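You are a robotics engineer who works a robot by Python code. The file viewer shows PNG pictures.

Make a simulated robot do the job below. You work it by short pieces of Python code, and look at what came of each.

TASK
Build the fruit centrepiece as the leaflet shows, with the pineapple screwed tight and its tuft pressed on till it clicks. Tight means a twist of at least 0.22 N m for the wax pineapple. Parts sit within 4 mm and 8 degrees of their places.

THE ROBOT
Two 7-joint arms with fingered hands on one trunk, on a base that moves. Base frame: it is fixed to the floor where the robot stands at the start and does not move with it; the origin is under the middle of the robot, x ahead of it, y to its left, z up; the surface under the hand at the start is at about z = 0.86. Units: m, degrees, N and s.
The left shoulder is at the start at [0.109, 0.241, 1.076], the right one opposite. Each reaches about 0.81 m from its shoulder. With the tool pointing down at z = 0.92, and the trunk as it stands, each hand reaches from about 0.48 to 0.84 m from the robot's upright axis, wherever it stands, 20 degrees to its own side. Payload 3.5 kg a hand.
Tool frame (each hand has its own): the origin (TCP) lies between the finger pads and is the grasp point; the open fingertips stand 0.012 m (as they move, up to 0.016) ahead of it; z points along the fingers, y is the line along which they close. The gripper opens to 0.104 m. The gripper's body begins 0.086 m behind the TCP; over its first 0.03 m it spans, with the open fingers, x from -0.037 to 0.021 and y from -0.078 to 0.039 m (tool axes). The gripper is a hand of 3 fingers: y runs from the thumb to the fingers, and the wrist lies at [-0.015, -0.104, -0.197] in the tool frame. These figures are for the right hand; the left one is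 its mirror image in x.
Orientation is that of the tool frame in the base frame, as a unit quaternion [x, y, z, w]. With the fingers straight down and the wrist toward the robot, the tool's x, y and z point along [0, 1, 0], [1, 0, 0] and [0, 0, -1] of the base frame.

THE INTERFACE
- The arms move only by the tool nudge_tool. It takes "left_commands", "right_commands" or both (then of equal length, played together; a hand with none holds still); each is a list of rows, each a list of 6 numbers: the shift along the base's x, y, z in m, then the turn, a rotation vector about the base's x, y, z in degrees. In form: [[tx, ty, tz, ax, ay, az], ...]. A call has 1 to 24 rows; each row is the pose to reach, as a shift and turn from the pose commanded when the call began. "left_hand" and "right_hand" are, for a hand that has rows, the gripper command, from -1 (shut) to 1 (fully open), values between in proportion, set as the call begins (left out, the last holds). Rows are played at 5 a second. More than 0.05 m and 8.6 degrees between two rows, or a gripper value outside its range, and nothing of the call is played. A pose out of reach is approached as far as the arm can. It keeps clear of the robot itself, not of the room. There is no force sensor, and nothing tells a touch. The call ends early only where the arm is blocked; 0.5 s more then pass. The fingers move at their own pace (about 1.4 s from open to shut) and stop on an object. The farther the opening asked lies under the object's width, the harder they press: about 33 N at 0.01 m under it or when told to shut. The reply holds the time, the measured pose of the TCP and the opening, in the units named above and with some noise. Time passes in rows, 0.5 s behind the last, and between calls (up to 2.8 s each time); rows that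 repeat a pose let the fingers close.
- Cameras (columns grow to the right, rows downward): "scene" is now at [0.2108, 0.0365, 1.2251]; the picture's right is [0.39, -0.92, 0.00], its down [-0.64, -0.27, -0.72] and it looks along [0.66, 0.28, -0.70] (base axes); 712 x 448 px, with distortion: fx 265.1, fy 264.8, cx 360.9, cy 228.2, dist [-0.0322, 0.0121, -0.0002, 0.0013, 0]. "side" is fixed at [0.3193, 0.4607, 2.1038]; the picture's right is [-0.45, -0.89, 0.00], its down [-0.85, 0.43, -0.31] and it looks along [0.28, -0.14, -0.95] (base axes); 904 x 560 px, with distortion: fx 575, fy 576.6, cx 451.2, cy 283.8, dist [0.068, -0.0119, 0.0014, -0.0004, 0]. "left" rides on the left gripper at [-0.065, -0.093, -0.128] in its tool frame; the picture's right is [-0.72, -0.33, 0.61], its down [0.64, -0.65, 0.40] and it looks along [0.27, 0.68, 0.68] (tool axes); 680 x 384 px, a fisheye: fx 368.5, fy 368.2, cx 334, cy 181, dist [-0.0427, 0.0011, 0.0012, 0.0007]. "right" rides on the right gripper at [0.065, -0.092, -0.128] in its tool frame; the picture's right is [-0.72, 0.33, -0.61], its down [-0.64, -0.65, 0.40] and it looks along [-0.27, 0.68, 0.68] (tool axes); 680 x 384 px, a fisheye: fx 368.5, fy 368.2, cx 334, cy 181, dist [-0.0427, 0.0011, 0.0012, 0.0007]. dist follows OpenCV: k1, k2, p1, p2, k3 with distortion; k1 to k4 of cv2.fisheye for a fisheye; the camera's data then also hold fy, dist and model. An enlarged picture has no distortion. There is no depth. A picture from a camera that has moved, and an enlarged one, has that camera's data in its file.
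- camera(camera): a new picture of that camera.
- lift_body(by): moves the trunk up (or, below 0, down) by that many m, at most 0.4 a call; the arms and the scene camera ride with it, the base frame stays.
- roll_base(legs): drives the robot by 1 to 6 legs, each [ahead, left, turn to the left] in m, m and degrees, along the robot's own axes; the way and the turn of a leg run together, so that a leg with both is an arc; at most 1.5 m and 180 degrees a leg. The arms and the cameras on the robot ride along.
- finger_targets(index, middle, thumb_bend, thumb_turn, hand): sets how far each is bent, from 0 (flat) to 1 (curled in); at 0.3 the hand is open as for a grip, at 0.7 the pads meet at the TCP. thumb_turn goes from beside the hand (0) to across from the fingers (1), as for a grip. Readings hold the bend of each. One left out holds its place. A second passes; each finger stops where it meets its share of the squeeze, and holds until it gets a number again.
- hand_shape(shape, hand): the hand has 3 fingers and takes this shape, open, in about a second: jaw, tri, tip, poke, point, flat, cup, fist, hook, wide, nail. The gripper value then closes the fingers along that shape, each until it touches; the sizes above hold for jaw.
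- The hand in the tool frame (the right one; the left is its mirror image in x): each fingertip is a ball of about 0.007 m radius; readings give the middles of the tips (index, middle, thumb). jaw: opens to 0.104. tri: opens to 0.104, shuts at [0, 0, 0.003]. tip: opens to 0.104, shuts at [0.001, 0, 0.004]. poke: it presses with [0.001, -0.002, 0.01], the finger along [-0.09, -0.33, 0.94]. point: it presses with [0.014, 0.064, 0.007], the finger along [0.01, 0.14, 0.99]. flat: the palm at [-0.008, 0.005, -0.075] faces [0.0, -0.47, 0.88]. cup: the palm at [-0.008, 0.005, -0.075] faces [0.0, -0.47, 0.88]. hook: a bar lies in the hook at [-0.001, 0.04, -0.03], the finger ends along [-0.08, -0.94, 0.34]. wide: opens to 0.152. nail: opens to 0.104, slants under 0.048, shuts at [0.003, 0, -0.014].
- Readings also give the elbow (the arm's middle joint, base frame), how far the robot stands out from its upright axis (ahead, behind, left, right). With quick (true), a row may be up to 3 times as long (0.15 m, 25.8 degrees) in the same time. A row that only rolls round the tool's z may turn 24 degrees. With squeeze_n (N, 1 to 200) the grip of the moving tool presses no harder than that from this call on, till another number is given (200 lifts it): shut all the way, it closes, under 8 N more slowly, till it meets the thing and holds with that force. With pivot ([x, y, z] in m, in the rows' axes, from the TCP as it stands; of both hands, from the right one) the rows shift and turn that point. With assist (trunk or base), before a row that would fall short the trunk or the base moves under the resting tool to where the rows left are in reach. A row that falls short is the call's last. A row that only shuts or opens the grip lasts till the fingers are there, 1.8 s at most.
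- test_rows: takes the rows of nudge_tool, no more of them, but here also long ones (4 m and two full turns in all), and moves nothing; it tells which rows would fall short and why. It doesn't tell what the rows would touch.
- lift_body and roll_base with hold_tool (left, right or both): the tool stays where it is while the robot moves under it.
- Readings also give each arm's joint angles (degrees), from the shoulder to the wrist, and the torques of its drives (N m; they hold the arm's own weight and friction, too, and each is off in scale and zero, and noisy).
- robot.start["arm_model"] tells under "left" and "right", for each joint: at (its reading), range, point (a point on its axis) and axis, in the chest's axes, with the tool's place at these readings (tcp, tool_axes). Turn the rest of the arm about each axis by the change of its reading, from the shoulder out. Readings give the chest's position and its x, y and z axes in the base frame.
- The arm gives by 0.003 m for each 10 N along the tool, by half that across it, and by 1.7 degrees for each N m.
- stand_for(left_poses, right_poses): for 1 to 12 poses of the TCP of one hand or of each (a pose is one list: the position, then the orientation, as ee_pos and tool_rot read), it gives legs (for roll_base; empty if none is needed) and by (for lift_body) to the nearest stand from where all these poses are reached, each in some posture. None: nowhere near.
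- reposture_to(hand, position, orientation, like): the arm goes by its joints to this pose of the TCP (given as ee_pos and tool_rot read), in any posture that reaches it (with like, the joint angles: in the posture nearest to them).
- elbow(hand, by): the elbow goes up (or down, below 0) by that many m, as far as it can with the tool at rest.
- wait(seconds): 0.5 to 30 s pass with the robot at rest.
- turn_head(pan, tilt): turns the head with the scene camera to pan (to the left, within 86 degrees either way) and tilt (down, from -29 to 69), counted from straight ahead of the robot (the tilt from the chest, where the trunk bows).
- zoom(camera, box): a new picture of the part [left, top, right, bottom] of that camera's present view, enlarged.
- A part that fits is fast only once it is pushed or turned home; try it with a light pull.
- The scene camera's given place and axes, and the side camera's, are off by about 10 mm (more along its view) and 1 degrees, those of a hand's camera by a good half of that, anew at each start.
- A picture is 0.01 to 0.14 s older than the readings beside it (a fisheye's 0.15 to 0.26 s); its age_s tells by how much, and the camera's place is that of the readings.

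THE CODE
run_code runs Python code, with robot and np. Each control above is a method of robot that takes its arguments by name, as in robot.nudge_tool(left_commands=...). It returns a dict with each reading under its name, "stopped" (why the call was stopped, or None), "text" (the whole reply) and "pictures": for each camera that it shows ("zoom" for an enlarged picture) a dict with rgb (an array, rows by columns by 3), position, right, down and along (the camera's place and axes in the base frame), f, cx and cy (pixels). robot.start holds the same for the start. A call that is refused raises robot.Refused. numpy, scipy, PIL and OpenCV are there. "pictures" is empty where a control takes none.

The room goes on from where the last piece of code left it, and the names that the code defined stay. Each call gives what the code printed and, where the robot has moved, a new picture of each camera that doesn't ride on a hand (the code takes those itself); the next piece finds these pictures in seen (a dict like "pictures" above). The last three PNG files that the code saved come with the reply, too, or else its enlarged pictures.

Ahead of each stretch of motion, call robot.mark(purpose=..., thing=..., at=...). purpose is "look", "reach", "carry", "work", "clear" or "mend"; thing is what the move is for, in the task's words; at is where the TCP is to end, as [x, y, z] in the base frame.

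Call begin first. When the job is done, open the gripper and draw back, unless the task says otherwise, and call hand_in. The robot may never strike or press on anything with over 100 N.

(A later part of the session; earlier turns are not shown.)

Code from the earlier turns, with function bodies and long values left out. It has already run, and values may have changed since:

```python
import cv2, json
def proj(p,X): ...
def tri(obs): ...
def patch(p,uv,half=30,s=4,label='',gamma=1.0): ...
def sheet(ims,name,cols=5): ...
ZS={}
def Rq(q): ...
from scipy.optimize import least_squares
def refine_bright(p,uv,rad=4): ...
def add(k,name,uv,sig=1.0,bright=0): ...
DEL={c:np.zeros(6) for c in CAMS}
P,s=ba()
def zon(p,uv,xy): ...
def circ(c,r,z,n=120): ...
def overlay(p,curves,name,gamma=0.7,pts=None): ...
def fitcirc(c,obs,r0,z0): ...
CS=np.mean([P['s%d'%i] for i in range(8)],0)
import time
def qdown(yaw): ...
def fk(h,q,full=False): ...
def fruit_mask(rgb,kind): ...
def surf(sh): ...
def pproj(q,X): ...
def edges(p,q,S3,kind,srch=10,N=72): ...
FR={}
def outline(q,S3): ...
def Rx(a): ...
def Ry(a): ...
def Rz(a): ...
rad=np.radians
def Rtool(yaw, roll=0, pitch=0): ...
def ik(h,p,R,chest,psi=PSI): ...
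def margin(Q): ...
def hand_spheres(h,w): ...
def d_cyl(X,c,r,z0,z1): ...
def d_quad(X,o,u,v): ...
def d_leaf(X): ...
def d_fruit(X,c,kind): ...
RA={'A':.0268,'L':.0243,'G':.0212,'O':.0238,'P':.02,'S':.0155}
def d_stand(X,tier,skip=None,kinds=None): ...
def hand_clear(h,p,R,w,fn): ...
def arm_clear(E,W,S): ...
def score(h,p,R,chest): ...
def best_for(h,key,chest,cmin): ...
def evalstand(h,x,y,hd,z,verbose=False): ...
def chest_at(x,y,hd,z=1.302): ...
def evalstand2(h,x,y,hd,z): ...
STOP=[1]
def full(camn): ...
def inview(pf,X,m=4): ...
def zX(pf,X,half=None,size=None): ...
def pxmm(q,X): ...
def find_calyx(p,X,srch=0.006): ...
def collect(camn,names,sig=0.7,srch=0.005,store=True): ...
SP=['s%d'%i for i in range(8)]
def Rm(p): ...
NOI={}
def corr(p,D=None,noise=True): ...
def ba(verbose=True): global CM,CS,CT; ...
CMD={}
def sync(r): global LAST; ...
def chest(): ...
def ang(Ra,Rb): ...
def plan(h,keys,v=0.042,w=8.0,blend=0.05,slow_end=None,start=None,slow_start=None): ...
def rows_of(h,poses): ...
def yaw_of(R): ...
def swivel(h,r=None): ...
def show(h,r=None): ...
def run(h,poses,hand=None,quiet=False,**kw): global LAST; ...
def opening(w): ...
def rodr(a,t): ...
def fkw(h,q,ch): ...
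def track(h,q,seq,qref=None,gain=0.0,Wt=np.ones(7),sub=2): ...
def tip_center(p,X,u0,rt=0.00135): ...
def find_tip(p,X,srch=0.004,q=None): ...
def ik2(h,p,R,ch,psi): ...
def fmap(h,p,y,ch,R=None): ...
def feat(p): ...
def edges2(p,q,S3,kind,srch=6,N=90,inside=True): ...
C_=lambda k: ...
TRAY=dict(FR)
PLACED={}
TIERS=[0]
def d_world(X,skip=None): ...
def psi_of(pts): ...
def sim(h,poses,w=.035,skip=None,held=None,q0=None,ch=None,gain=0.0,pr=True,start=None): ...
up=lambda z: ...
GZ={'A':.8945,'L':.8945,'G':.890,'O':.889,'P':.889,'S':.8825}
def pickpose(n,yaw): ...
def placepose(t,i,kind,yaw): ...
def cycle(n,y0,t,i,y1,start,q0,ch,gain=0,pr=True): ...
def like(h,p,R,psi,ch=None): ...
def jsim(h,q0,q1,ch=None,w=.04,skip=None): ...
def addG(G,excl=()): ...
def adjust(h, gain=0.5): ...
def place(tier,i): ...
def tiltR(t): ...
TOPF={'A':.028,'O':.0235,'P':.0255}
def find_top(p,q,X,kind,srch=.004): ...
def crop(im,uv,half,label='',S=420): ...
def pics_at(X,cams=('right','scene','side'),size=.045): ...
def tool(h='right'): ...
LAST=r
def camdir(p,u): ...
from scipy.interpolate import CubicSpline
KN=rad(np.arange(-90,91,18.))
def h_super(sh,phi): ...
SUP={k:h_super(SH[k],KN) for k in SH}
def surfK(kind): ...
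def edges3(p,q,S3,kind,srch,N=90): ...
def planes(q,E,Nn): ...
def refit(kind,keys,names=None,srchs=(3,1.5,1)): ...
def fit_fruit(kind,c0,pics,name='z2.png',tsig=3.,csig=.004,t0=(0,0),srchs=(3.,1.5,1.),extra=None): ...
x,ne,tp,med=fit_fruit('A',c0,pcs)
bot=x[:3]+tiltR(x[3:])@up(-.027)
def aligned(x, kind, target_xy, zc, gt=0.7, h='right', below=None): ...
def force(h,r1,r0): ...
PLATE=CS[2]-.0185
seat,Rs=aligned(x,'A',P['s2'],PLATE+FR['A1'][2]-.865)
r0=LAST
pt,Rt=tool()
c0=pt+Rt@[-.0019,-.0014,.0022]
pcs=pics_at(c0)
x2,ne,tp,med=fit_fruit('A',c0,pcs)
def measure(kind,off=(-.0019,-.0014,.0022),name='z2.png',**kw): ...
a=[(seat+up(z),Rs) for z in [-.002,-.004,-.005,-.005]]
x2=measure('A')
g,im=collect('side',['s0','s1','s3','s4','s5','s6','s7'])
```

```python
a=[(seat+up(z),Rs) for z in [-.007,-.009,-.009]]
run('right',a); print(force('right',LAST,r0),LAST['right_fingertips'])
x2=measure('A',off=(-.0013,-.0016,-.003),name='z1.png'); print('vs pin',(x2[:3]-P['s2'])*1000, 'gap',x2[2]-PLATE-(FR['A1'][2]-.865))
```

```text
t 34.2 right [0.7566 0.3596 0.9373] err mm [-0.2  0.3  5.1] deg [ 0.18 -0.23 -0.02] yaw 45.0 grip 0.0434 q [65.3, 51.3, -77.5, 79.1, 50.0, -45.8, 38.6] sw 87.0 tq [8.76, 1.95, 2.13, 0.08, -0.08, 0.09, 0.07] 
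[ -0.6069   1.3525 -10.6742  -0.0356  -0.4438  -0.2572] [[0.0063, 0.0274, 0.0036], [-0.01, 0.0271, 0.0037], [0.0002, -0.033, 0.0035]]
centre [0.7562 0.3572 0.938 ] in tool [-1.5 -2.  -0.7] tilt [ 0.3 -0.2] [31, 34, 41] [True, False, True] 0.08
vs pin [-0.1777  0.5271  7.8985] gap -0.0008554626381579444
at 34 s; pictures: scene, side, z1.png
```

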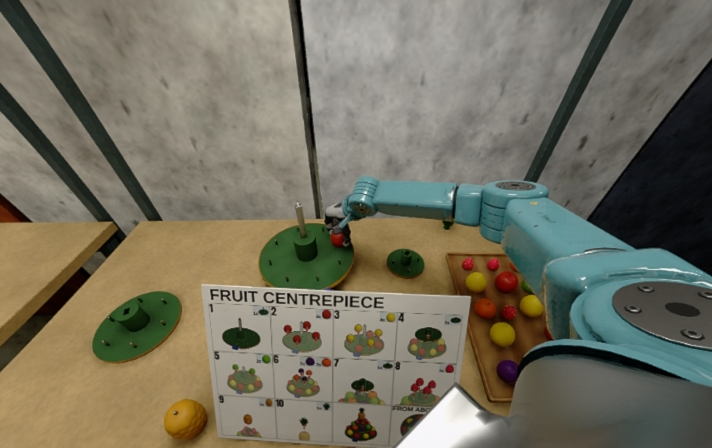

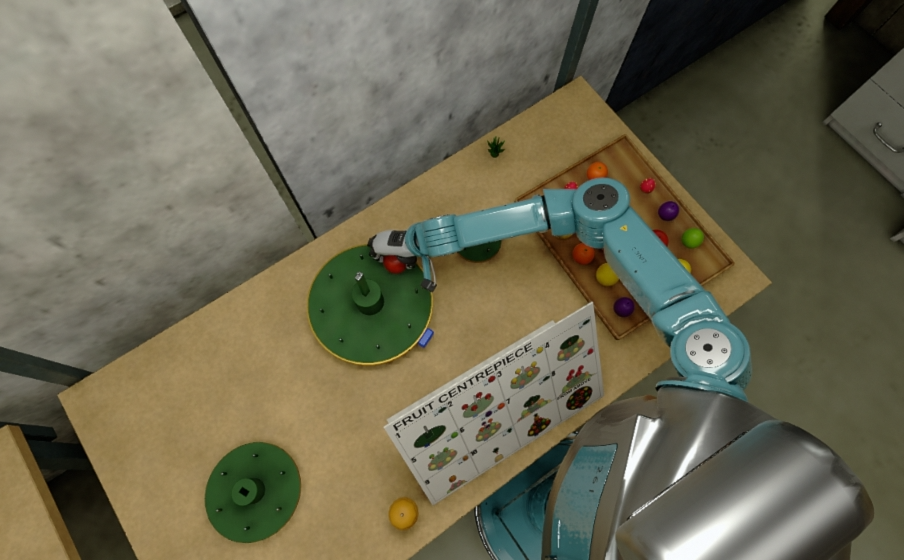

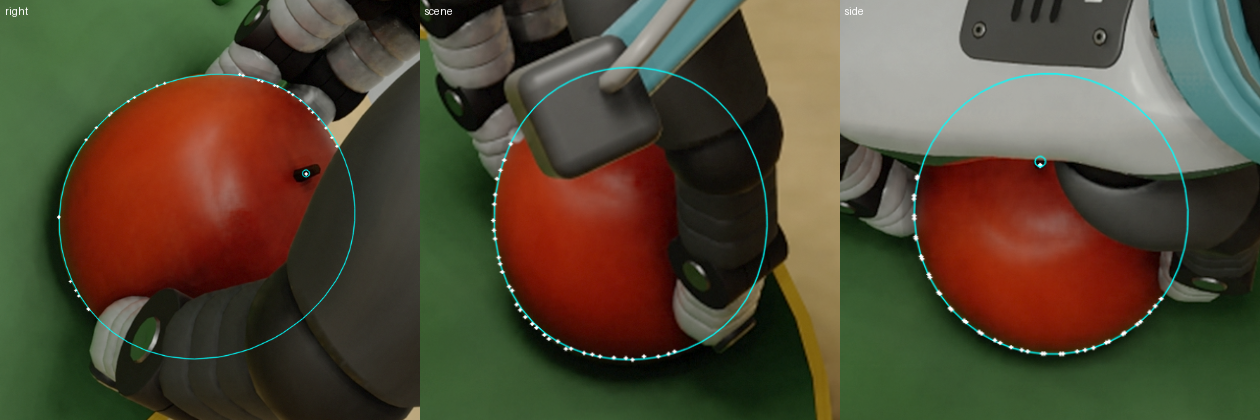

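```python
a=[(seat+up(z),Rs) for z in [-.004,-.001,.001,.001,.001]]
run('right',a); print(force('right',LAST,r0),LAST['right_fingertips'])
x2=measure('A',off=(-.0013,-.0016,.001),name='z1.png'); print('vs pin',(x2[:3]-P['s2'])*1000, 'gap',x2[2]-PLATE-(FR['A1'][2]-.865))
```

```text
t 35.3 right [0.7558 0.3591 0.9423] err mm [-1.  -0.2  0.1] deg [-0.09  0.01  0.08] yaw 45.1 grip 0.0433 q [65.5, 51.8, -77.3, 80.1, 50.2, -46.8, 38.6] sw 86.0 tq [14.66, 3.82, 5.29, 0.34, -0.29, 0.66, 0.01] 
[ 0.3912 -1.3415  0.6627  0.0533  0.1549  0.1427] [[0.0052, 0.0289, 0.0032], [-0.01, 0.0289, 0.0033], [-0.0008, -0.0323, 0.0028]]
centre [0.7551 0.3564 0.9412] in tool [-1.3 -2.4  1.2] tilt [-0.6 -0.8] [30, 35, 43] [True, True, True] 0.1
vs pin [-1.2992 -0.2129 11.0263] gap 0.0022722871884336415
at 35 s; pictures: scene, side, z1.png
```

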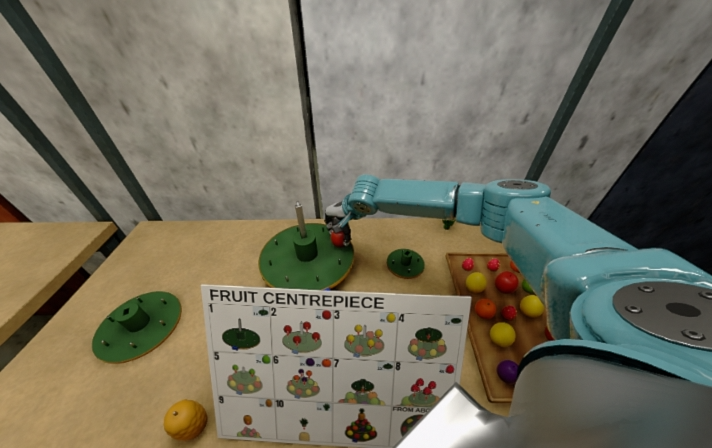

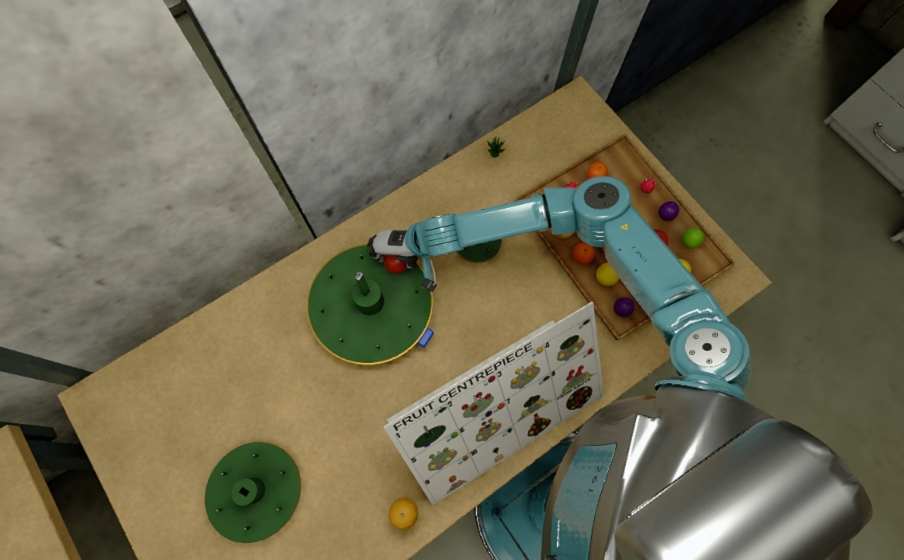

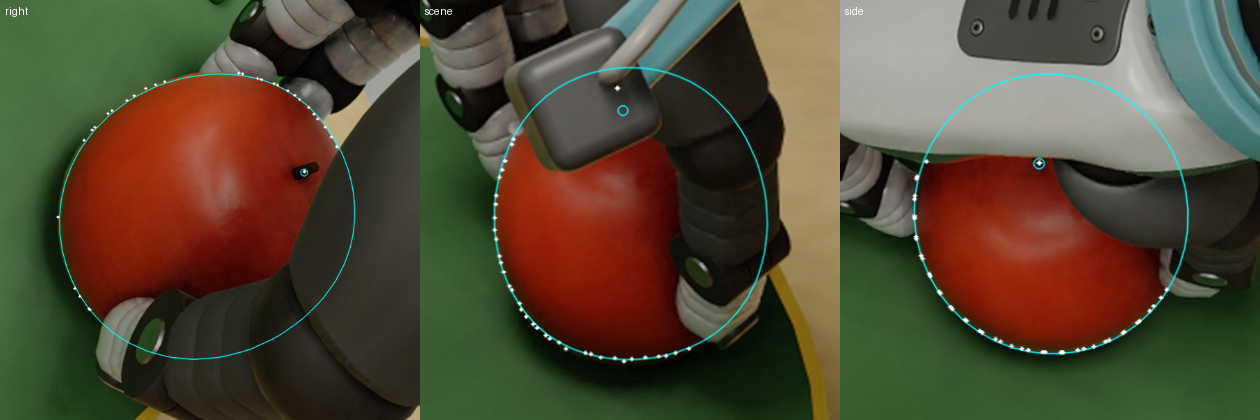

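```python
a=[(seat+up(z),Rs) for z in [-.003,-.007,-.011,-.014,-.015,-.015]]
run('right',a,squeeze_n=30); print(force('right',LAST,r0),LAST['right_fingertips'])
x2=measure('A',off=(-.0013,-.0016,-.002),name='z1.png'); print('vs pin',(x2[:3]-P['s2'])*1000, 'gap',x2[2]-PLATE-(FR['A1'][2]-.865))
g,im=collect('side',['s0','s1','s3','s4','s5','s6','s7']); sheet(im,'z2.png',7)
```

```text
t 36.6 right [0.7574 0.3603 0.938 ] err mm [ 0.6  1.  11.8] deg [ 0.44 -0.22 -0.06] yaw 44.9 grip 0.0412 q [64.9, 51.0, -77.1, 78.7, 49.8, -45.7, 38.4] sw 86.0 tq [5.55, 1.0, -0.06, -1.17, 0.1, -0.13, -0.07] 
[  3.6481   4.5244 -19.2657  -0.2086   0.092    0.0344] [[0.005, 0.027, 0.0042], [-0.0109, 0.028, 0.0027], [-0.0003, -0.033, 0.0029]]
centre [0.7556 0.3567 0.9385] in tool [-1.3 -3.8 -0.5] tilt [-0.4 -2.2] [26, 32, 41] [True, False, True] 0.1
vs pin [-0.8131  0.0012  8.3804] gap -0.00037361445548944605
at 37 s; pictures: scene, side, z1.png, z2.png
```

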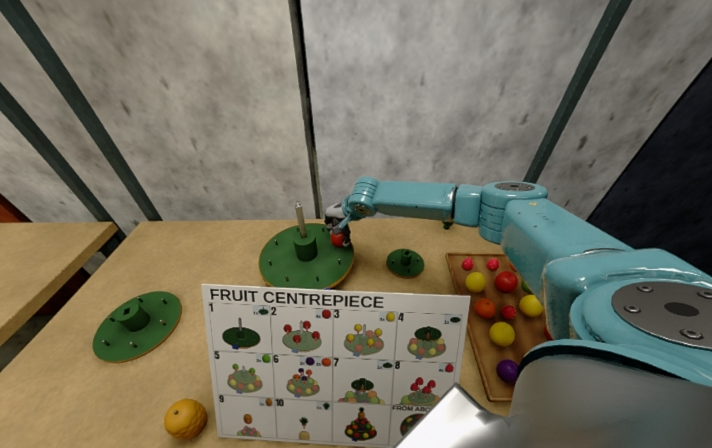

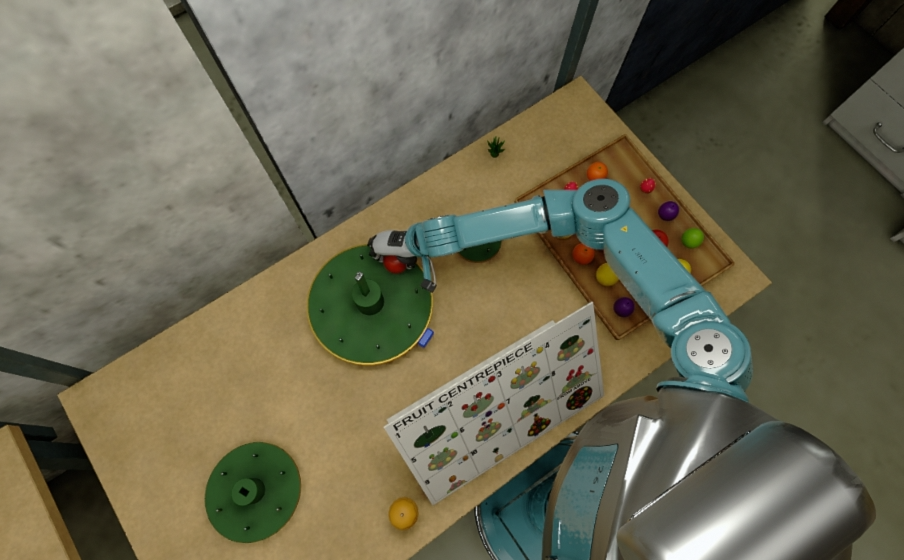

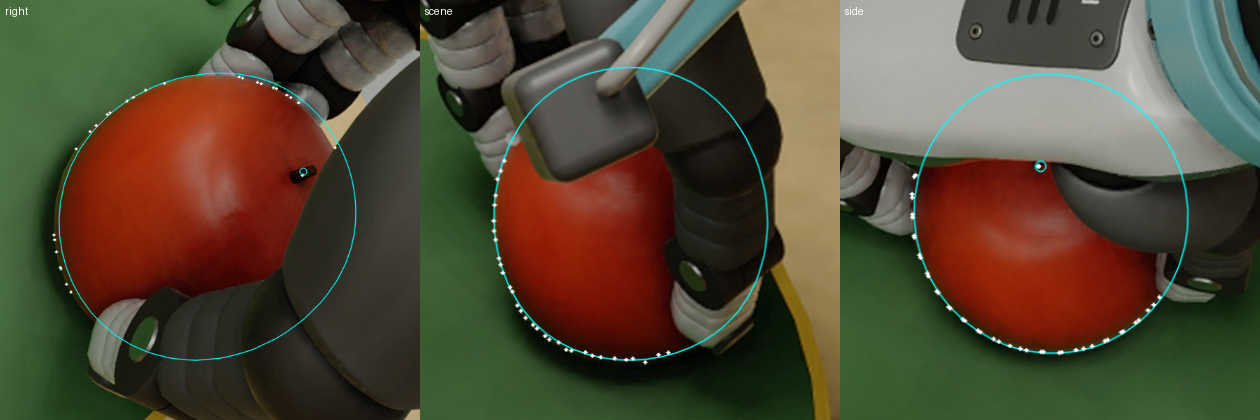

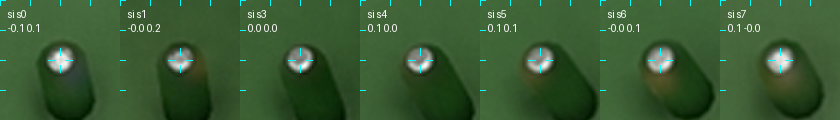

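```python
a=[(seat+up(z),Rs) for z in [-.009,-.004,-.001,.001,.001,.001]]
run('right',a); print(force('right',LAST,r0),LAST['right_fingertips'])
x2=measure('A',off=(-.0013,-.0026,.000),name='z1.png'); print('vs pin',(x2[:3]-P['s2'])*1000, 'gap',x2[2]-PLATE-(FR['A1'][2]-.865))
```

```text
t 37.9 right [0.7557 0.3594 0.9428] err mm [-1.1  0.1  0.6] deg [-0.14 -0.1   0.08] yaw 45.1 grip 0.0404 q [65.3, 51.6, -76.7, 80.1, 50.1, -47.1, 38.4] sw 85.0 tq [14.16, 3.36, 5.39, 0.78, -0.29, 0.73, 0.05] 
[-0.9992 -1.1324  0.2936  0.1223 -0.1581  0.0121] [[0.0052, 0.0271, 0.0039], [-0.0111, 0.0277, 0.0043], [-0.0002, -0.0315, 0.0033]]
centre [0.7552 0.3563 0.9415] in tool [-1.8 -2.6  1.3] tilt [0.2 0.2] [30, 33, 41] [True, True, True] 0.1
vs pin [-1.219  -0.3686 11.4002] gap 0.002646147159836687
at 38 s; pictures: scene, side, z1.png
```

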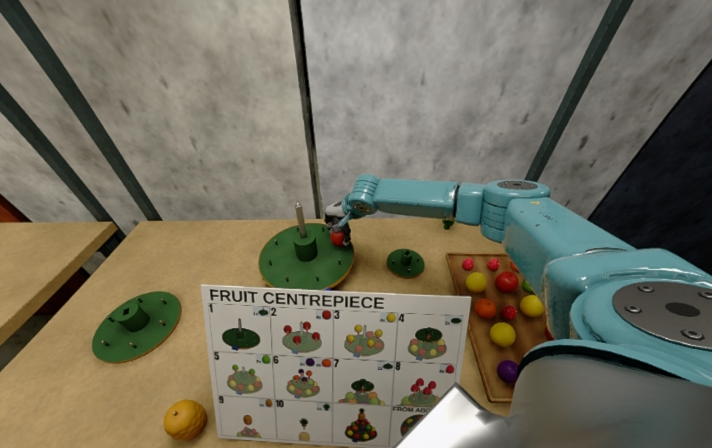

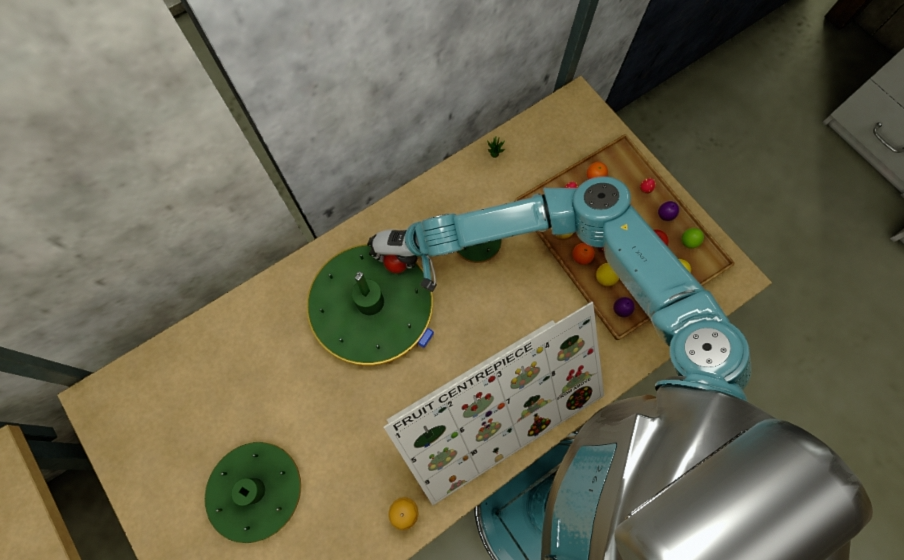

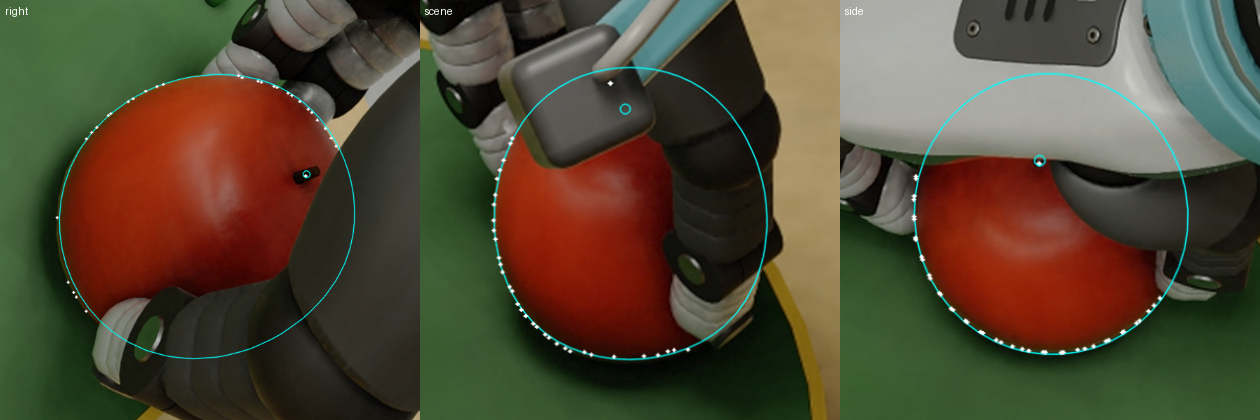

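```python
FLOOR=.8657
run('right',[(seat+up(z),Rs) for z in [-.002,-.0035]],quiet=True)
robot.mark(purpose='clear',thing='red apple',at=(seat+up(.10)).tolist())
top=seat+up(.10)+[0.0,-.01,0]
a=[CMD['right']]+plan('right',[(seat+up(.06),Rs),(top,Rtool(40))])
run('right',a,hand=opening(.074),squeeze_n=15)
PLACED['A1']=np.r_[P['s2'][:2],.9384]
pcs=pics_at(PLACED['A1']); x2,ne,tp,med=fit_fruit('A',PLACED['A1'],pcs[1:],'z1.png'); print((x2[:3]-PLACED['A1'])*1000,np.degrees(x2[3:]),ne,tp,med)
def base(): return np.array(LAST['robot x, y, heading'],float)
def turned(pose,ch,d):
    b=base(); c=np.array([b[0],b[1],0]); Rr=Rz(rad(d))
    return (c+Rr@(pose[0]-c),Rr@pose[1]),(c+Rr@(ch[0]-c),Rr@ch[1])
def quality(r): return min(r['margin']/12,r['hand']/.004,r['leaf']/.025,r['arm']/.03,(.578-r['L'])/.02,2-r['err']*1000,(30-r['dq'])/10)
q0=np.array(LAST['right_joint angles']); ch=chest(); H0=base()[2]
for n in ['A2','A3','A4','L1','L2','L3','L4']:
    out=[]
    for H in [10,20,30,44]:
        st_,c_=turned(CMD['right'],ch,H-H0); best=(-9,0)
        for y in range(-60,61,20):
            p,R=pickpose(n,y); r_=sim('right',plan('right',[(p+up(.1),R),(p,R)],start=st_),RA[n[0]]+.009,n,q0=q0,ch=c_,pr=False)
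            best=max(best,(round(quality(r_),1),y,round(r_['psi'][-1])))
        out.append((H,)+best)
    print(n,[tuple(map(float,o)) for o in out])
```

```text
t 41.3 right [0.7561 0.3498 1.0427] err mm [-0.7  0.5  1.5] deg [0.15 0.06 0.1 ] yaw 40.1 grip 0.073 q [74.4, 57.3, -73.7, 89.4, 56.5, -60.1, 41.1] sw 82.0 tq [13.85, 2.18, 6.01, 0.16, -0.28, 0.65, 0.04] 
[-0.2668 -0.3716 -1.4967] [0.017 0.226] [87, 86] [True, True] 0.11
A2 [(10.0, 2.0, -20.0, 92.0), (20.0, 2.0, -20.0, 103.0), (30.0, 2.0, -20.0, 118.0), (44.0, 1.8, -20.0, 136.0)]
A3 [(10.0, 1.9, -20.0, 112.0), (20.0, 1.5, -60.0, 115.0), (30.0, 1.1, 0.0, 128.0), (44.0, 0.4, 20.0, 139.0)]
A4 [(10.0, 1.4, 40.0, 124.0), (20.0, 0.9, 40.0, 129.0), (30.0, 0.6, 40.0, 137.0), (44.0, 0.5, 60.0, 170.0)]
L1 [(10.0, 1.9, 40.0, 92.0), (20.0, 1.9, -20.0, 95.0), (30.0, 2.0, 40.0, 118.0), (44.0, 1.8, -60.0, 117.0)]
L2 [(10.0, 2.0, -20.0, 101.0), (20.0, 2.0, -20.0, 115.0), (30.0, 1.8, 0.0, 131.0), (44.0, 1.1, 0.0, 128.0)]
L3 [(10.0, 1.8, 60.0, 106.0), (20.0, 1.4, 60.0, 121.0), (30.0, 0.7, 60.0, 131.0), (44.0, 1.0, 60.0, 171.0)]
L4 [(10.0, 1.1, 20.0, 126.0), (20.0, 1.1, 20.0, 127.0), (30.0, 0.9, 20.0, 134.0), (44.0, 0.5, 60.0, -156.0)]
at 41 s; pictures: scene, side, z1.png
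```

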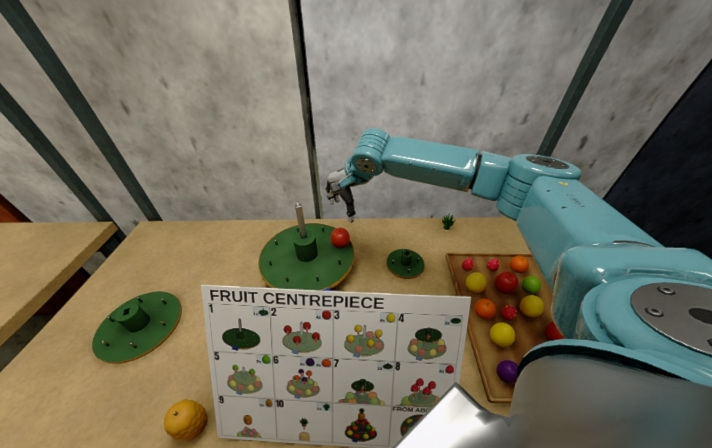

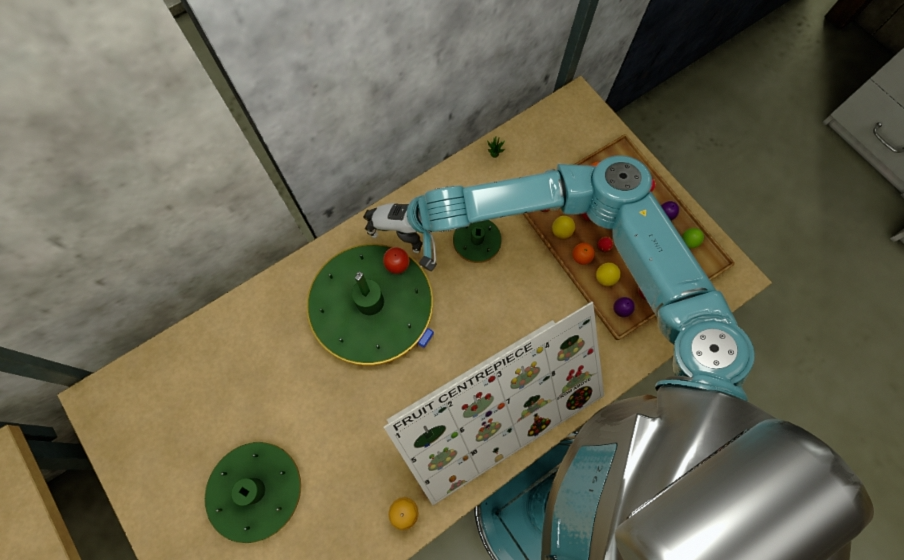

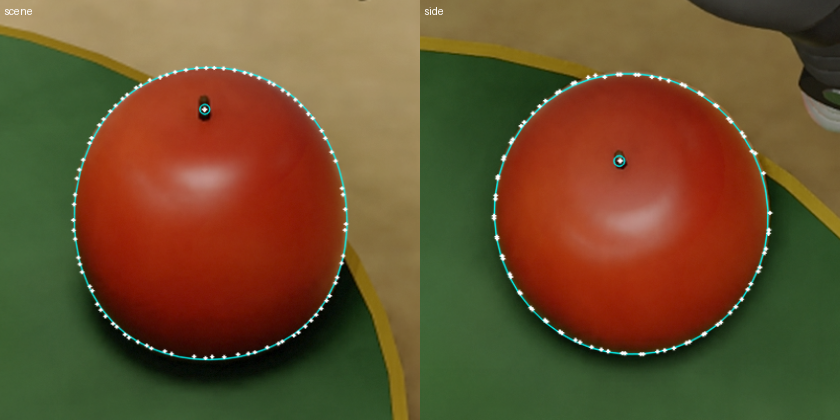

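```python
def sweep(pose,q,ch,dH,w,held=None,h='right'):
    b=base(); c=np.array([b[0],b[1],0]); S=hand_spheres(h,w)
    if held: S=np.r_[S,[[0,0,.003,held]]]
    X0=pose[0]+S[:,:3]@pose[1].T; pts=fkw(h,q,ch)[2]; hc=lc=ac=9
    for d in np.linspace(0,dH+np.sign(dH)*1.0,max(2,int(abs(dH)/2.5))):
        Rr=Rz(rad(d)); X=c+(X0-c)@Rr.T; pp=c+(pts-c)@Rr.T
        hc=min(hc,(d_world(X)-S[:,3]).min()); lc=min(lc,(d_leaf(X)-S[:,3]).min()); ac=min(ac,arm_clear(pp[3],pp[5],pp[1]))
    return min(hc/.018,lc/.03,ac/.03)
def held_clear(poses,r,skip=None,zmin=None):
    X=np.array([p for p,R in poses])+up(-.003); return (np.minimum(d_world(X,skip),d_leaf(X))-r).min()
def seatz(t,kind): return place(t,0)[0][2]+GZ[kind]-FLOOR
def placepose(t,i,kind,yaw):
    R=Rtool(yaw); return np.r_[place(t,i)[0][:2],seatz(t,kind)]+R@[.0015,.0012,0],R
PINH=[.0185,.019,.0125]
def hoverpose(t,i,kind,yaw):
    p,R=placepose(t,i,kind,yaw); return p+up(PINH[t]+.012),R
def okyaws(t,i,kind,cmin,step=10,w=.004):
    out=[]
    for y in range(-60,171,step):
        p,R=placepose(t,i,kind,y); c=min(hand_clear('right',p+up(z),R,RA[kind]+w,lambda X:np.minimum(d_world(X),d_leaf(X)-.02)) for z in(0,.015,.04))
        if c>cmin: out.append((y,c))
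    return out
def pickyaws(n,cmin=.005):
    out=[]
    for y in range(-70,91,10):
        p,R=pickpose(n,y); c=min(hand_clear('right',p+up(z),R,RA[n[0]]+.008,lambda X:np.minimum(np.where(X[:,2]<.88,9,d_world(X,n)),np.minimum(d_world(X+up(0),n)+0*X[:,0],d_leaf(X)-.025))) for z in(0,.02))
        if c>cmin: out.append((y,c))
    return out
def reach_path(start,n,y0):
    p,R=pickpose(n,y0); return plan('right',[(p+up(.11),R),(p,R)],start=start,blend=.065,slow_end=.006)
def carry_path(start,t,i,kind,y1,zc,dH,ch):
    hp,Rh=hoverpose(t,i,kind,y1); over=(np.r_[hp[:2],zc],Rh)
    if dH==0: return plan('right',[(start[0]+up(.15),start[1]),over,(hp,Rh)],start=start,blend=[.09,min(.05,(zc-hp[2])*.6)],slow_end=.006)
    pre=turned(over,ch,-dH)[0]
    return plan('right',[(np.r_[start[0][:2],min(zc,start[0][2]+.13)],start[1]),pre],start=start,blend=.075)
def plan_pick(n,Hs_=None,start=None,q0=None,ch=None,H0=None,qmin=1.0):
    start=start or CMD['right']; q0=np.array(LAST['right_joint angles']) if q0 is None else q0; ch=ch or chest(); H0=base()[2] if H0 is None else H0; out=[]
    for H in Hs_ or [H0,35,25,15,5]:
        if H>H0: continue
        dH=H-H0; sq=2 if dH==0 else sweep(start,q0,ch,dH,.037); st_,c_=turned(start,ch,dH)
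        for y,c in pickyaws(n):
            a=reach_path(st_,n,y); r_=sim('right',a,RA[n[0]]+.008,n,q0=q0,ch=c_,pr=False); ql=min(quality(r_),sq)
            if ql>=qmin: out.append(dict(H=H,y=y,ql=ql,cost=len(a)*.2+(0 if dH==0 else 2+abs(dH)/30),q=r_['q'],ch=c_,pose=a[-1],c=c,psi=r_['psi'][-1]))
    return out
def plan_carry(n,t,i,pk,Hs_=(40,50,60,68),qmin=1.0,ys=None,zs=None):
    kind=n[0]; out=[]; ys=ys or okyaws(t,i,kind,[.0045,.003,.0015][t]); hz=hoverpose(t,i,kind,0)[0][2]
    for H in sorted({pk['H'],*[H for H in Hs_ if H>pk['H']+8]}):
        dH=H-pk['H']; c_=turned(pk['pose'],pk['ch'],dH)[1]
        for y,c in ys:
            sp=placepose(t,i,kind,y); o=ik('right',*sp,c_,rad(np.array([80.])))
            if o is None or np.linalg.norm(o[2]-o[3])>.565 or abs(y-pk['y']-dH)>100: continue
            for zc in zs or [hz+.07,hz+.12,1.16]:
                a=carry_path(pk['pose'],t,i,kind,y,zc,dH,pk['ch']); r1=sim('right',a,RA[kind],n,q0=pk['q'],ch=pk['ch'],pr=False); ql=quality(dict(r1,hand=r1['hand']+.002)); qq=r1['q']; hp=hoverpose(t,i,kind,y)
                if dH==0:
                    far=[x for x in a if np.linalg.norm(x[0][:2]-hp[0][:2])>.004 and np.linalg.norm(x[0][:2]-pk['pose'][0][:2])>.004]
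                    ql=min(ql,held_clear(far,RA[kind]+.003,n)/.012); st_=hp; b=[]
                else:
                    ql=min(ql,sweep(a[-1],qq,pk['ch'],dH,RA[kind],RA[kind]+.003)); st_=turned(a[-1],pk['ch'],dH)[0]; b=plan('right',[hp],start=st_)
                if ql<qmin: continue
                r2=sim('right',b+[(sp[0]+up(.015),sp[1]),sp],RA[kind],n,q0=qq,ch=c_,pr=False); ql=min(ql,quality(dict(r2,hand=r2['hand']+.002)))
                if ql>=qmin:
                    out.append(dict(H=H,y=y,zc=zc,ql=ql,c=c,cost=(len(a)+len(b))*.2+(0 if dH==0 else 2+dH/30),q=r2['q'],psi=r2['psi'][-1],pk=pk)); break
    return out
def plan_cycle(n,t,i,qmin=1.0,top=6,Ht=None,Hs_=(40,50,60,68),npk=3,**kw):
    pks=plan_pick(n,Ht,qmin=qmin); res=[]; ys=kw.pop('ys',None) or okyaws(t,i,n[0],[.0045,.003,.0015][t]); c0=TRAY.pop(n)
    try:
        for H in sorted({p['H'] for p in pks}):
            for pk in sorted([p for p in pks if p['H']==H],key=lambda p:p['cost']-p['ql']*.5)[:npk]: res+=plan_carry(n,t,i,pk,Hs_,qmin,ys,**kw)
    finally: TRAY[n]=c0
    res.sort(key=lambda r:r['cost']+r['pk']['cost']-1.5*min(r['ql'],r['pk']['ql'],1.6)-100*min(r['c'],.008))
    for r in res[:top]: print(n,(t,i),'pick H %.0f yaw %d ql %.1f clr %.0f psi %.0f | place H %.0f yaw %d zc %.2f ql %.1f clr %.0f psi %.0f | cost %.1f'%(r['pk']['H'],r['pk']['y'],r['pk']['ql'],r['pk']['c']*1000,r['pk']['psi'],r['H'],r['y'],r['zc'],r['ql'],r['c']*1000,r['psi'],r['cost']+r['pk']['cost']),r['q'].round(0))
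    return res
t0=time.time(); res=plan_cycle('A2',0,4,Ht=[base()[2],25]); print(time.time()-t0)
res0=plan_cycle('A2',0,0,Ht=[base()[2]]); print(time.time()-t0)
```

```text
A2 (0, 4) pick H 44 yaw -10 ql 1.8 clr 8 psi 134 | place H 68 yaw 90 zc 1.04 ql 1.1 clr 17 psi 76 | cost 10.6 [ 53.  57. -48.  46.  99. -53. -51.]
A2 (0, 4) pick H 44 yaw -20 ql 1.7 clr 13 psi 136 | place H 68 yaw 90 zc 1.04 ql 1.1 clr 17 psi 81 | cost 10.8 [ 55.  58. -54.  46. 103. -51. -51.]
A2 (0, 4) pick H 25 yaw 10 ql 1.9 clr 8 psi 116 | place H 68 yaw 90 zc 1.04 ql 1.1 clr 17 psi 90 | cost 11.7 [ 61.  59. -67.  46. 112. -48. -52.]
A2 (0, 4) pick H 25 yaw -10 ql 2.0 clr 8 psi 113 | place H 68 yaw 90 zc 1.04 ql 1.1 clr 17 psi 89 | cost 12.3 [ 61.  59. -67.  46. 112. -48. -52.]
A2 (0, 4) pick H 25 yaw -20 ql 2.0 clr 13 psi 110 | place H 68 yaw 90 zc 1.04 ql 1.1 clr 17 psi 89 | cost 12.5 [ 61.  59. -67.  46. 112. -48. -52.]
10.133702993392944
A2 (0, 0) pick H 44 yaw -10 ql 1.8 clr 8 psi 134 | place H 44 yaw 90 zc 1.04 ql 1.0 clr 17 psi 76 | cost 8.2 [ 52.  50. -62.  93.  71. -49. -11.]
A2 (0, 0) pick H 44 yaw -10 ql 1.8 clr 8 psi 134 | place H 60 yaw 70 zc 1.04 ql 1.1 clr 17 psi 98 | cost 10.1 [ 45.  78. -69. 115.  43. -40.  45.]
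A2 (0, 0) pick H 44 yaw -10 ql 1.8 clr 8 psi 134 | place H 68 yaw 90 zc 1.04 ql 1.4 clr 17 psi 114 | cost 10.6 [ 14.  92. -45. 114.  68. -21.  11.]
A2 (0, 0) pick H 44 yaw -10 ql 1.8 clr 8 psi 134 | place H 60 yaw 80 zc 1.04 ql 1.3 clr 17 psi 97 | cost 10.3 [ 41.  78. -63. 112.  56. -36.  24.]
A2 (0, 0) pick H 44 yaw -10 ql 1.8 clr 8 psi 134 | place H 68 yaw 80 zc 1.04 ql 1.3 clr 17 psi 113 | cost 10.4 [ 33.  91. -65. 117.  46. -25.  40.]
A2 (0, 0) pick H 44 yaw -10 ql 1.8 clr 8 psi 134 | place H 60 yaw 90 zc 1.04 ql 1.4 clr 17 psi 95 | cost 10.5 [ 34.  76. -54. 108.  71. -36.   0.]
33.55328011512756
at 41 s; pictures: none, as the robot has not moved
```

```python
GZ={'A':.893,'L':.8935,'G':.8885,'O':.888,'P':.8895,'S':.882}
RA.update(A=.0277,L=.0251,G=.0222,O=.0239,P=.0218,S=.0161)
OFF=np.array([.0018,.0013,0])
RIM=np.array([[.4044,-.0077],[.7924,.0329],[.8236,-.2842],[.4374,-.3255]])
def d_fruit(X,c,kind):
    a,cc={'A':(.0282,.030),'L':(.0252,.031),'G':(.0222,.026),'O':(.024,.024),'P':(.0219,.026),'S':(.0155,.021)}[kind]
    Y=(X-c)/[a,a,cc]; k=np.linalg.norm(Y,axis=1)+1e-9; return np.linalg.norm(X-c,axis=1)*(1-1/k)
_dw=d_world
def d_world(X,skip=None):
    d=_dw(X,skip)
    for a,b in zip(RIM,np.roll(RIM,-1,0)):
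        t=np.clip((X[:,:2]-a)@(b-a)/((b-a)@(b-a)),0,1); d=np.minimum(d,np.hypot(np.linalg.norm(X[:,:2]-a-t[:,None]*(b-a),axis=1),np.maximum(X[:,2]-.872,0))-.005)
    return d
def pickpose(n,yaw):
    R=Rtool(yaw); return np.r_[FR[n][:2],GZ[n[0]]]+R@OFF,R
def placepose(t,i,kind,yaw):
    R=Rtool(yaw); return np.r_[place(t,i)[0][:2],seatz(t,kind)]+R@OFF,R
NAME={'A':'red apple','L':'lemon','G':'lime','O':'orange','P':'plum','S':'strawberry'}
def turn_to(H):
    d=H-base()[2]
    if abs(d)<.5: return
    r=robot.roll_base(legs=[[0,0,float(d)]]); sync(r); print('turned to',r['robot x, y, heading'],'t',r['t'],r['stopped'] or '',r.get('cut short') or '')
    if r['stopped'] or r.get('cut short'): raise RuntimeError(r['text'])
def check(a,w,skip=None,qmin=.6):
    r_=sim('right',a,w,skip)
    if min(r_['hand']/.003,r_['leaf']/.02,r_['arm']/.025,2-r_['err']*500)<qmin: raise RuntimeError('path too tight')
    t=robot.test_rows(right_commands=rows_of('right',a[::int(np.ceil(len(a)/23))]+[a[-1]]))['text'].split('\n')[0]
    if 'every row' not in t: raise RuntimeError(t)
def fit24(fn):
    a=fn(); return a
def do_pick(n,pk,sq=15):
    p,R=pickpose(n,pk['y']); robot.mark(purpose='reach',thing=NAME[n[0]],at=p.tolist())
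    turn_to(pk['H']); a=reach_path(CMD['right'],n,pk['y']); check(a,RA[n[0]]+.008,n)
    run('right',a,hand=opening(2*RA[n[0]]+.018))
    run('right',[CMD['right']],hand=-1,squeeze_n=sq,quiet=True); print('grip',LAST['right_grip_width'],LAST['right_fingertips'])
    w=LAST['right_grip_width']
    if not(2*RA[n[0]]-.016<w<2*RA[n[0]]+.004): raise RuntimeError('odd grip')
    TRAY.pop(n,None)
def do_carry(n,t,i,c):
    kind=n[0]; robot.mark(purpose='carry',thing=NAME[kind],at=placepose(t,i,kind,c['y'])[0].tolist())
    dH=c['H']-c['pk']['H']; dH=0 if dH==0 else c['H']-base()[2]
    a=carry_path(CMD['right'],t,i,kind,c['y'],c['zc'],dH,chest()); check(a,RA[kind])
    if dH==0: run('right',a+[a[-1]])
    else:
        run('right',a); s_=sweep(CMD['right'],LAST['right_joint angles'],chest(),dH,RA[kind],RA[kind]+.003)
        if s_<.7: raise RuntimeError('sweep tight %.2f'%s_)
        turn_to(c['H']); b=plan('right',[hoverpose(t,i,kind,c['y'])],slow_end=.006); check(b,RA[kind]); run('right',b+[b[-1]])
def localize(camn,names,store=True,srch=.004):
    g,im=collect(camn,names,srch=srch)
    if not g: return im
    def res(d):
        r=[]
        for k,n,u,s_ in g:
            D={camn:DEL[camn]+d}; q=corr(ZS[k],D,False); r.append((pproj(q,P[n][None])[0]-u)/pxmm(q,P[n])/.25)
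        return np.concatenate(r)
    sg=np.array([.001]*3+[rad(.1)]*3)
    s=least_squares(lambda d:np.r_[res(d),d/sg],np.zeros(6),x_scale=sg,loss='cauchy',f_scale=1.5); e=np.linalg.norm(res(s.x).reshape(-1,2),axis=1)*.25
    NOI[camn,STOP[0]]=s.x; print(camn,'shift',(s.x[:3]*1000).round(1),np.degrees(s.x[3:]).round(2),'pins',{x[1]:float(round(v,1)) for x,v in zip(g,e)})
    if store and (e<.6).sum()>=3: addG([x for x,v in zip(g,e) if v<.6])
    return im
USED={'s2'}
def hover_look(n,t,i,names=None):
    kind=n[0]; names=names if names is not None else [s for s in SP if s not in USED]
    for c in ['right','scene']: localize(c,names+(['tb','tc','td'] if c=='scene' and TIERS[0]<2 else []))
    x=measure(kind,off=(-OFF[0],-OFF[1],GZ[kind]-FR[n][2]),name='z1.png'); bl=FR[n][2]-FLOOR
    b=x[:3]-tiltR(x[3:])[:,2]*bl; print('hole - pin (mm)',((b-place(t,i)[0]-up(PINH[t]))*1000).round(1)); return x
res=plan_cycle('A2',0,0,Ht=[base()[2]],Hs_=(),qmin=.8,npk=2); c=res[0]
do_pick('A2',c['pk']); do_carry('A2',0,0,c); x=hover_look('A2',0,0)
```

```text
A2 (0, 0) pick H 44 yaw -20 ql 1.7 clr 11 psi 136 | place H 44 yaw 80 zc 1.04 ql 0.9 clr 16 psi 81 | cost 8.2 [ 56.  52. -70.  97.  61. -46.   9.]
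n 18 hand 0.011 leaf 0.120 arm 0.104 margin 21(j4) err 0.000 dq 7 psi 84..136 end 136 L 0.388 [  63.  105. -114.  108.   18.  -41.  121.]
t 45.3 right [ 0.6884 -0.1088  0.894 ] err mm [-0.7 -1.8  1. ] deg [-0.25 -0.04 -0.2 ] yaw -20.2 grip 0.0724 q [63.7, 105.3, -114.5, 108.2, 17.7, -41.1, 119.8] sw 132.0 tq [2.45, 5.84, 3.1, -0.55, -0.36, 0.0, 0.07] 
grip 0.0474 [[0.0058, 0.0314, 0.0038], [-0.0117, 0.0304, 0.0038], [-0.0005, -0.0312, 0.0031]]
n 23 hand 0.018 leaf 0.050 arm 0.073 margin 10(j4) err 0.000 dq 9 psi 79..134 end 81 L 0.418 [ 60.  54. -70. 100.  64. -49.  10.]
t 52.1 right [0.6151 0.3942 0.9702] err mm [0.3 0.8 0.7] deg [-0.02 -0.23  0.02] yaw 80.0 grip 0.0445 q [61.4, 54.2, -71.7, 100.3, 63.5, -48.5, 11.1] sw 81.0 tq [12.45, 2.23, 5.57, 0.99, -0.1, 0.95, 0.08] 
right shift [ 0.8  1.2 -0.1] [-0.03  0.05 -0.05] pins {'s3': 0.1, 's6': 0.1, 's7': 0.1}
scene shift [ 0.4  0.3 -0.2] [ 0.03  0.02 -0.  ] pins {'s3': 5.0, 's4': 0.2, 's5': 0.1, 's6': 0.1, 's7': 0.2, 'tb': 0.1, 'tc': 0.0, 'td': 0.0}
centre [0.6135 0.3931 0.9683] in tool [ 1.4 -1.4  1.9] tilt [-0.1  0.2] [31, 70, 40] [True, True, False] 0.08
hole - pin (mm) [-2.9  1.2 11.6]
at 52 s; pictures: scene, side, z1.png
```

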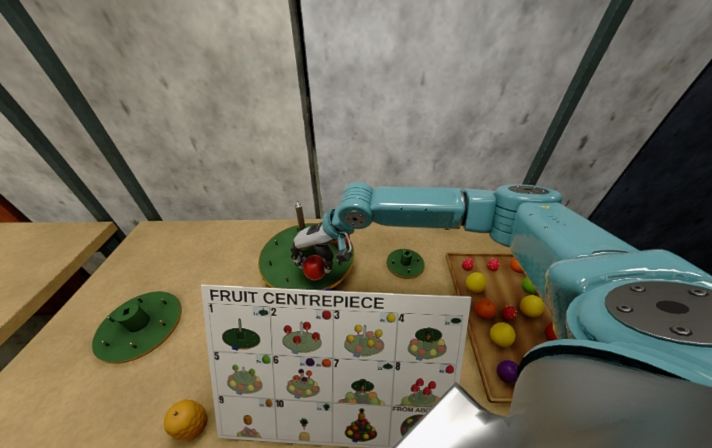

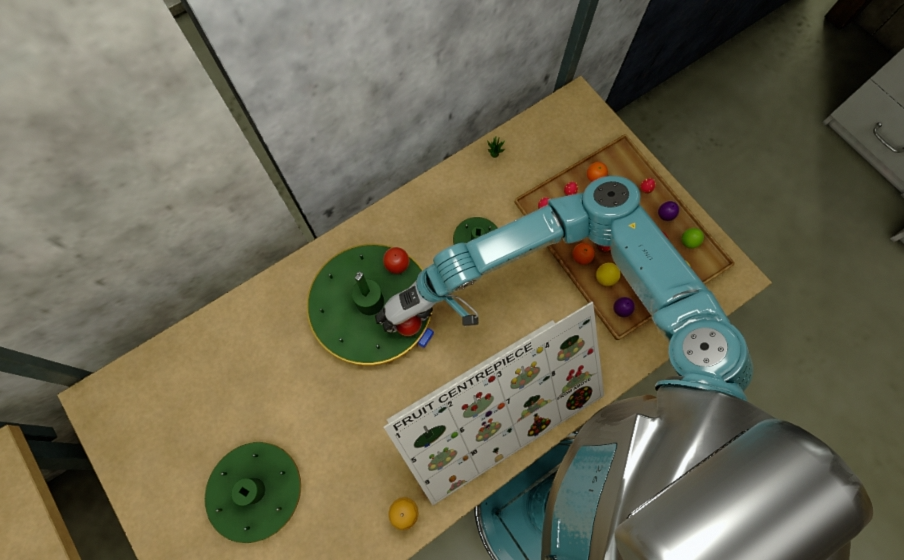

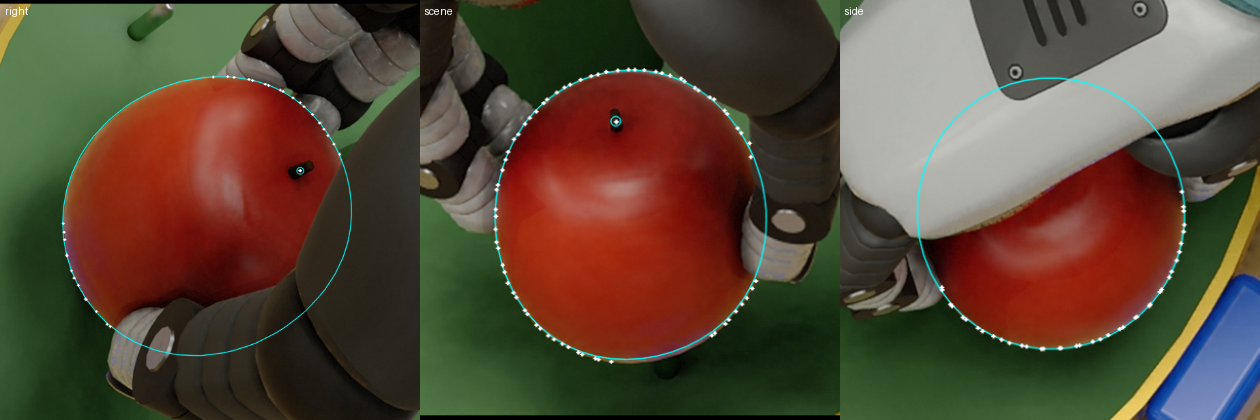

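```python
def set_down(n,t,i,x,over=.0025):
    kind=n[0]; bl=FR[n][2]-FLOOR; tg=place(t,i)[0]
    seat,Rs=aligned(x,kind,tg,tg[2]+bl,below=bl); r0=LAST; h0=CMD['right'][0][2]-seat[2]; ph=PINH[t]
    zs=[h0-.35*(h0-ph),ph+.003,ph-.001]+list(np.arange(ph-.005,.002,-.005))+[.0005,-over,-over]
    run('right',[(seat+up(z),Rs) for z in zs]); F=force('right',LAST,r0)
    x2=measure(kind,off=Rs.T@(np.r_[tg[:2],tg[2]+bl]-seat-up(-.001)),name='z2.png'); d=(x2[:3]-tg-up(bl))*1000
    print('F',F[:3].round(1),'off place (mm)',d.round(1))
    if np.abs(d).max()>2.8 or np.degrees(np.abs(x2[3:]).max())>5: raise RuntimeError('not seated')
    return seat,Rs
def release(n,t,i,seat,Rs,rise=.10,w=.012,end=None):
    kind=n[0]; keys=[(seat+up(rise),Rs)] if end is None else [(seat+up(rise),Rs),end]
    robot.mark(purpose='clear',thing=NAME[kind],at=list(map(float,keys[-1][0])))
    PLACED[n]=place(t,i)[0]+up(FR[n][2]-FLOOR)
    if t==0: USED.add('s%d'%i)
    a=[CMD['right']]+plan('right',keys,blend=.04,slow_start=.008,slow_end=.014); run('right',a,hand=opening(2*RA[kind]+w))
def verify(n,name='z3.png',cams=('scene','side')):
    x,ne,tp,med=fit_fruit(n[0],PLACED[n],pics_at(PLACED[n],cams),name); print(n,'off (mm)',((x[:3]-PLACED[n])*1000).round(1),'tilt',np.degrees(x[3:]).round(1),ne,tp,med)
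seat,Rs=set_down('A2',0,0,x)
release('A2',0,0,seat,Rs,rise=.11); verify('A2')
res=plan_cycle('A4',0,6,Ht=[20,10],Hs_=(52,60),npk=2); res4=plan_cycle('A3',0,4,Ht=[25,15],Hs_=(68,),npk=2)
```

```text
t 53.9 right [0.6182 0.3917 0.9393] err mm [ 0.5 -0.4  2.4] deg [ 0.03 -0.1   0.02] yaw 80.0 grip 0.0445 q [58.3, 52.7, -72.5, 96.7, 62.1, -44.6, 9.5] sw 82.0 tq [11.3, 2.56, 4.8, 0.89, -0.2, 0.67, 0.13] 
centre [0.6149 0.3926 0.9383] in tool [3.4 0.3 1. ] tilt [-0.2  0.4] [35, 75, 41] [True, True, True] 0.08
F [-1.1 -1.1 -1.7] off place (mm) [-1.4  0.9  0.1]
t 56.5 right [0.6176 0.3936 1.0515] err mm [-0.1  1.5  2.1] deg [ 0.03 -0.1   0.02] yaw 80.0 grip 0.0679 q [68.2, 56.3, -66.5, 105.0, 70.2, -58.9, 11.1] sw 77.0 tq [12.66, 2.7, 5.71, 0.35, -0.04, 0.78, 0.02] 
A2 off (mm) [-1.1  0.5  1.9] tilt [ 0.1 -0.2] [36, 90] [True, True] 0.1
A4 (0, 6) pick H 10 yaw 50 ql 1.5 clr 9 psi 123 | place H 60 yaw 50 zc 1.16 ql 1.3 clr 16 psi 76 | cost 13.8 [ 55.  48. -63.  88.  36. -61.  54.]
A4 (0, 6) pick H 10 yaw 60 ql 1.5 clr 11 psi 122 | place H 52 yaw 60 zc 1.16 ql 1.1 clr 16 psi 72 | cost 13.7 [ 60.  37. -66.  76.  44. -54.  34.]
A4 (0, 6) pick H 10 yaw 50 ql 1.5 clr 9 psi 123 | place H 60 yaw 60 zc 1.16 ql 1.2 clr 16 psi 76 | cost 13.8 [ 54.  50. -62.  87.  43. -54.  41.]
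A4 (0, 6) pick H 10 yaw 60 ql 1.5 clr 11 psi 122 | place H 60 yaw 60 zc 1.16 ql 1.2 clr 16 psi 77 | cost 13.8 [ 54.  50. -62.  87.  43. -54.  41.]
A4 (0, 6) pick H 10 yaw 50 ql 1.5 clr 9 psi 123 | place H 60 yaw 40 zc 1.16 ql 1.2 clr 16 psi 75 | cost 13.8 [ 55.  46. -64.  88.  31. -67.  65.]
A4 (0, 6) pick H 10 yaw 60 ql 1.5 clr 11 psi 122 | place H 60 yaw 50 zc 1.16 ql 1.2 clr 16 psi 76 | cost 13.8 [ 55.  48. -63.  88.  36. -61.  54.]
A3 (0, 4) pick H 15 yaw 70 ql 1.6 clr 8 psi 120 | place H 68 yaw 90 zc 1.04 ql 1.1 clr 16 psi 86 | cost 12.7 [ 58.  59. -61.  46. 108. -49. -52.]
A3 (0, 4) pick H 15 yaw 80 ql 1.5 clr 15 psi 116 | place H 68 yaw 90 zc 1.04 ql 1.1 clr 16 psi 86 | cost 12.9 [ 59.  59. -62.  46. 108. -49. -52.]
at 57 s; pictures: scene, side, z2.png, z3.png
```

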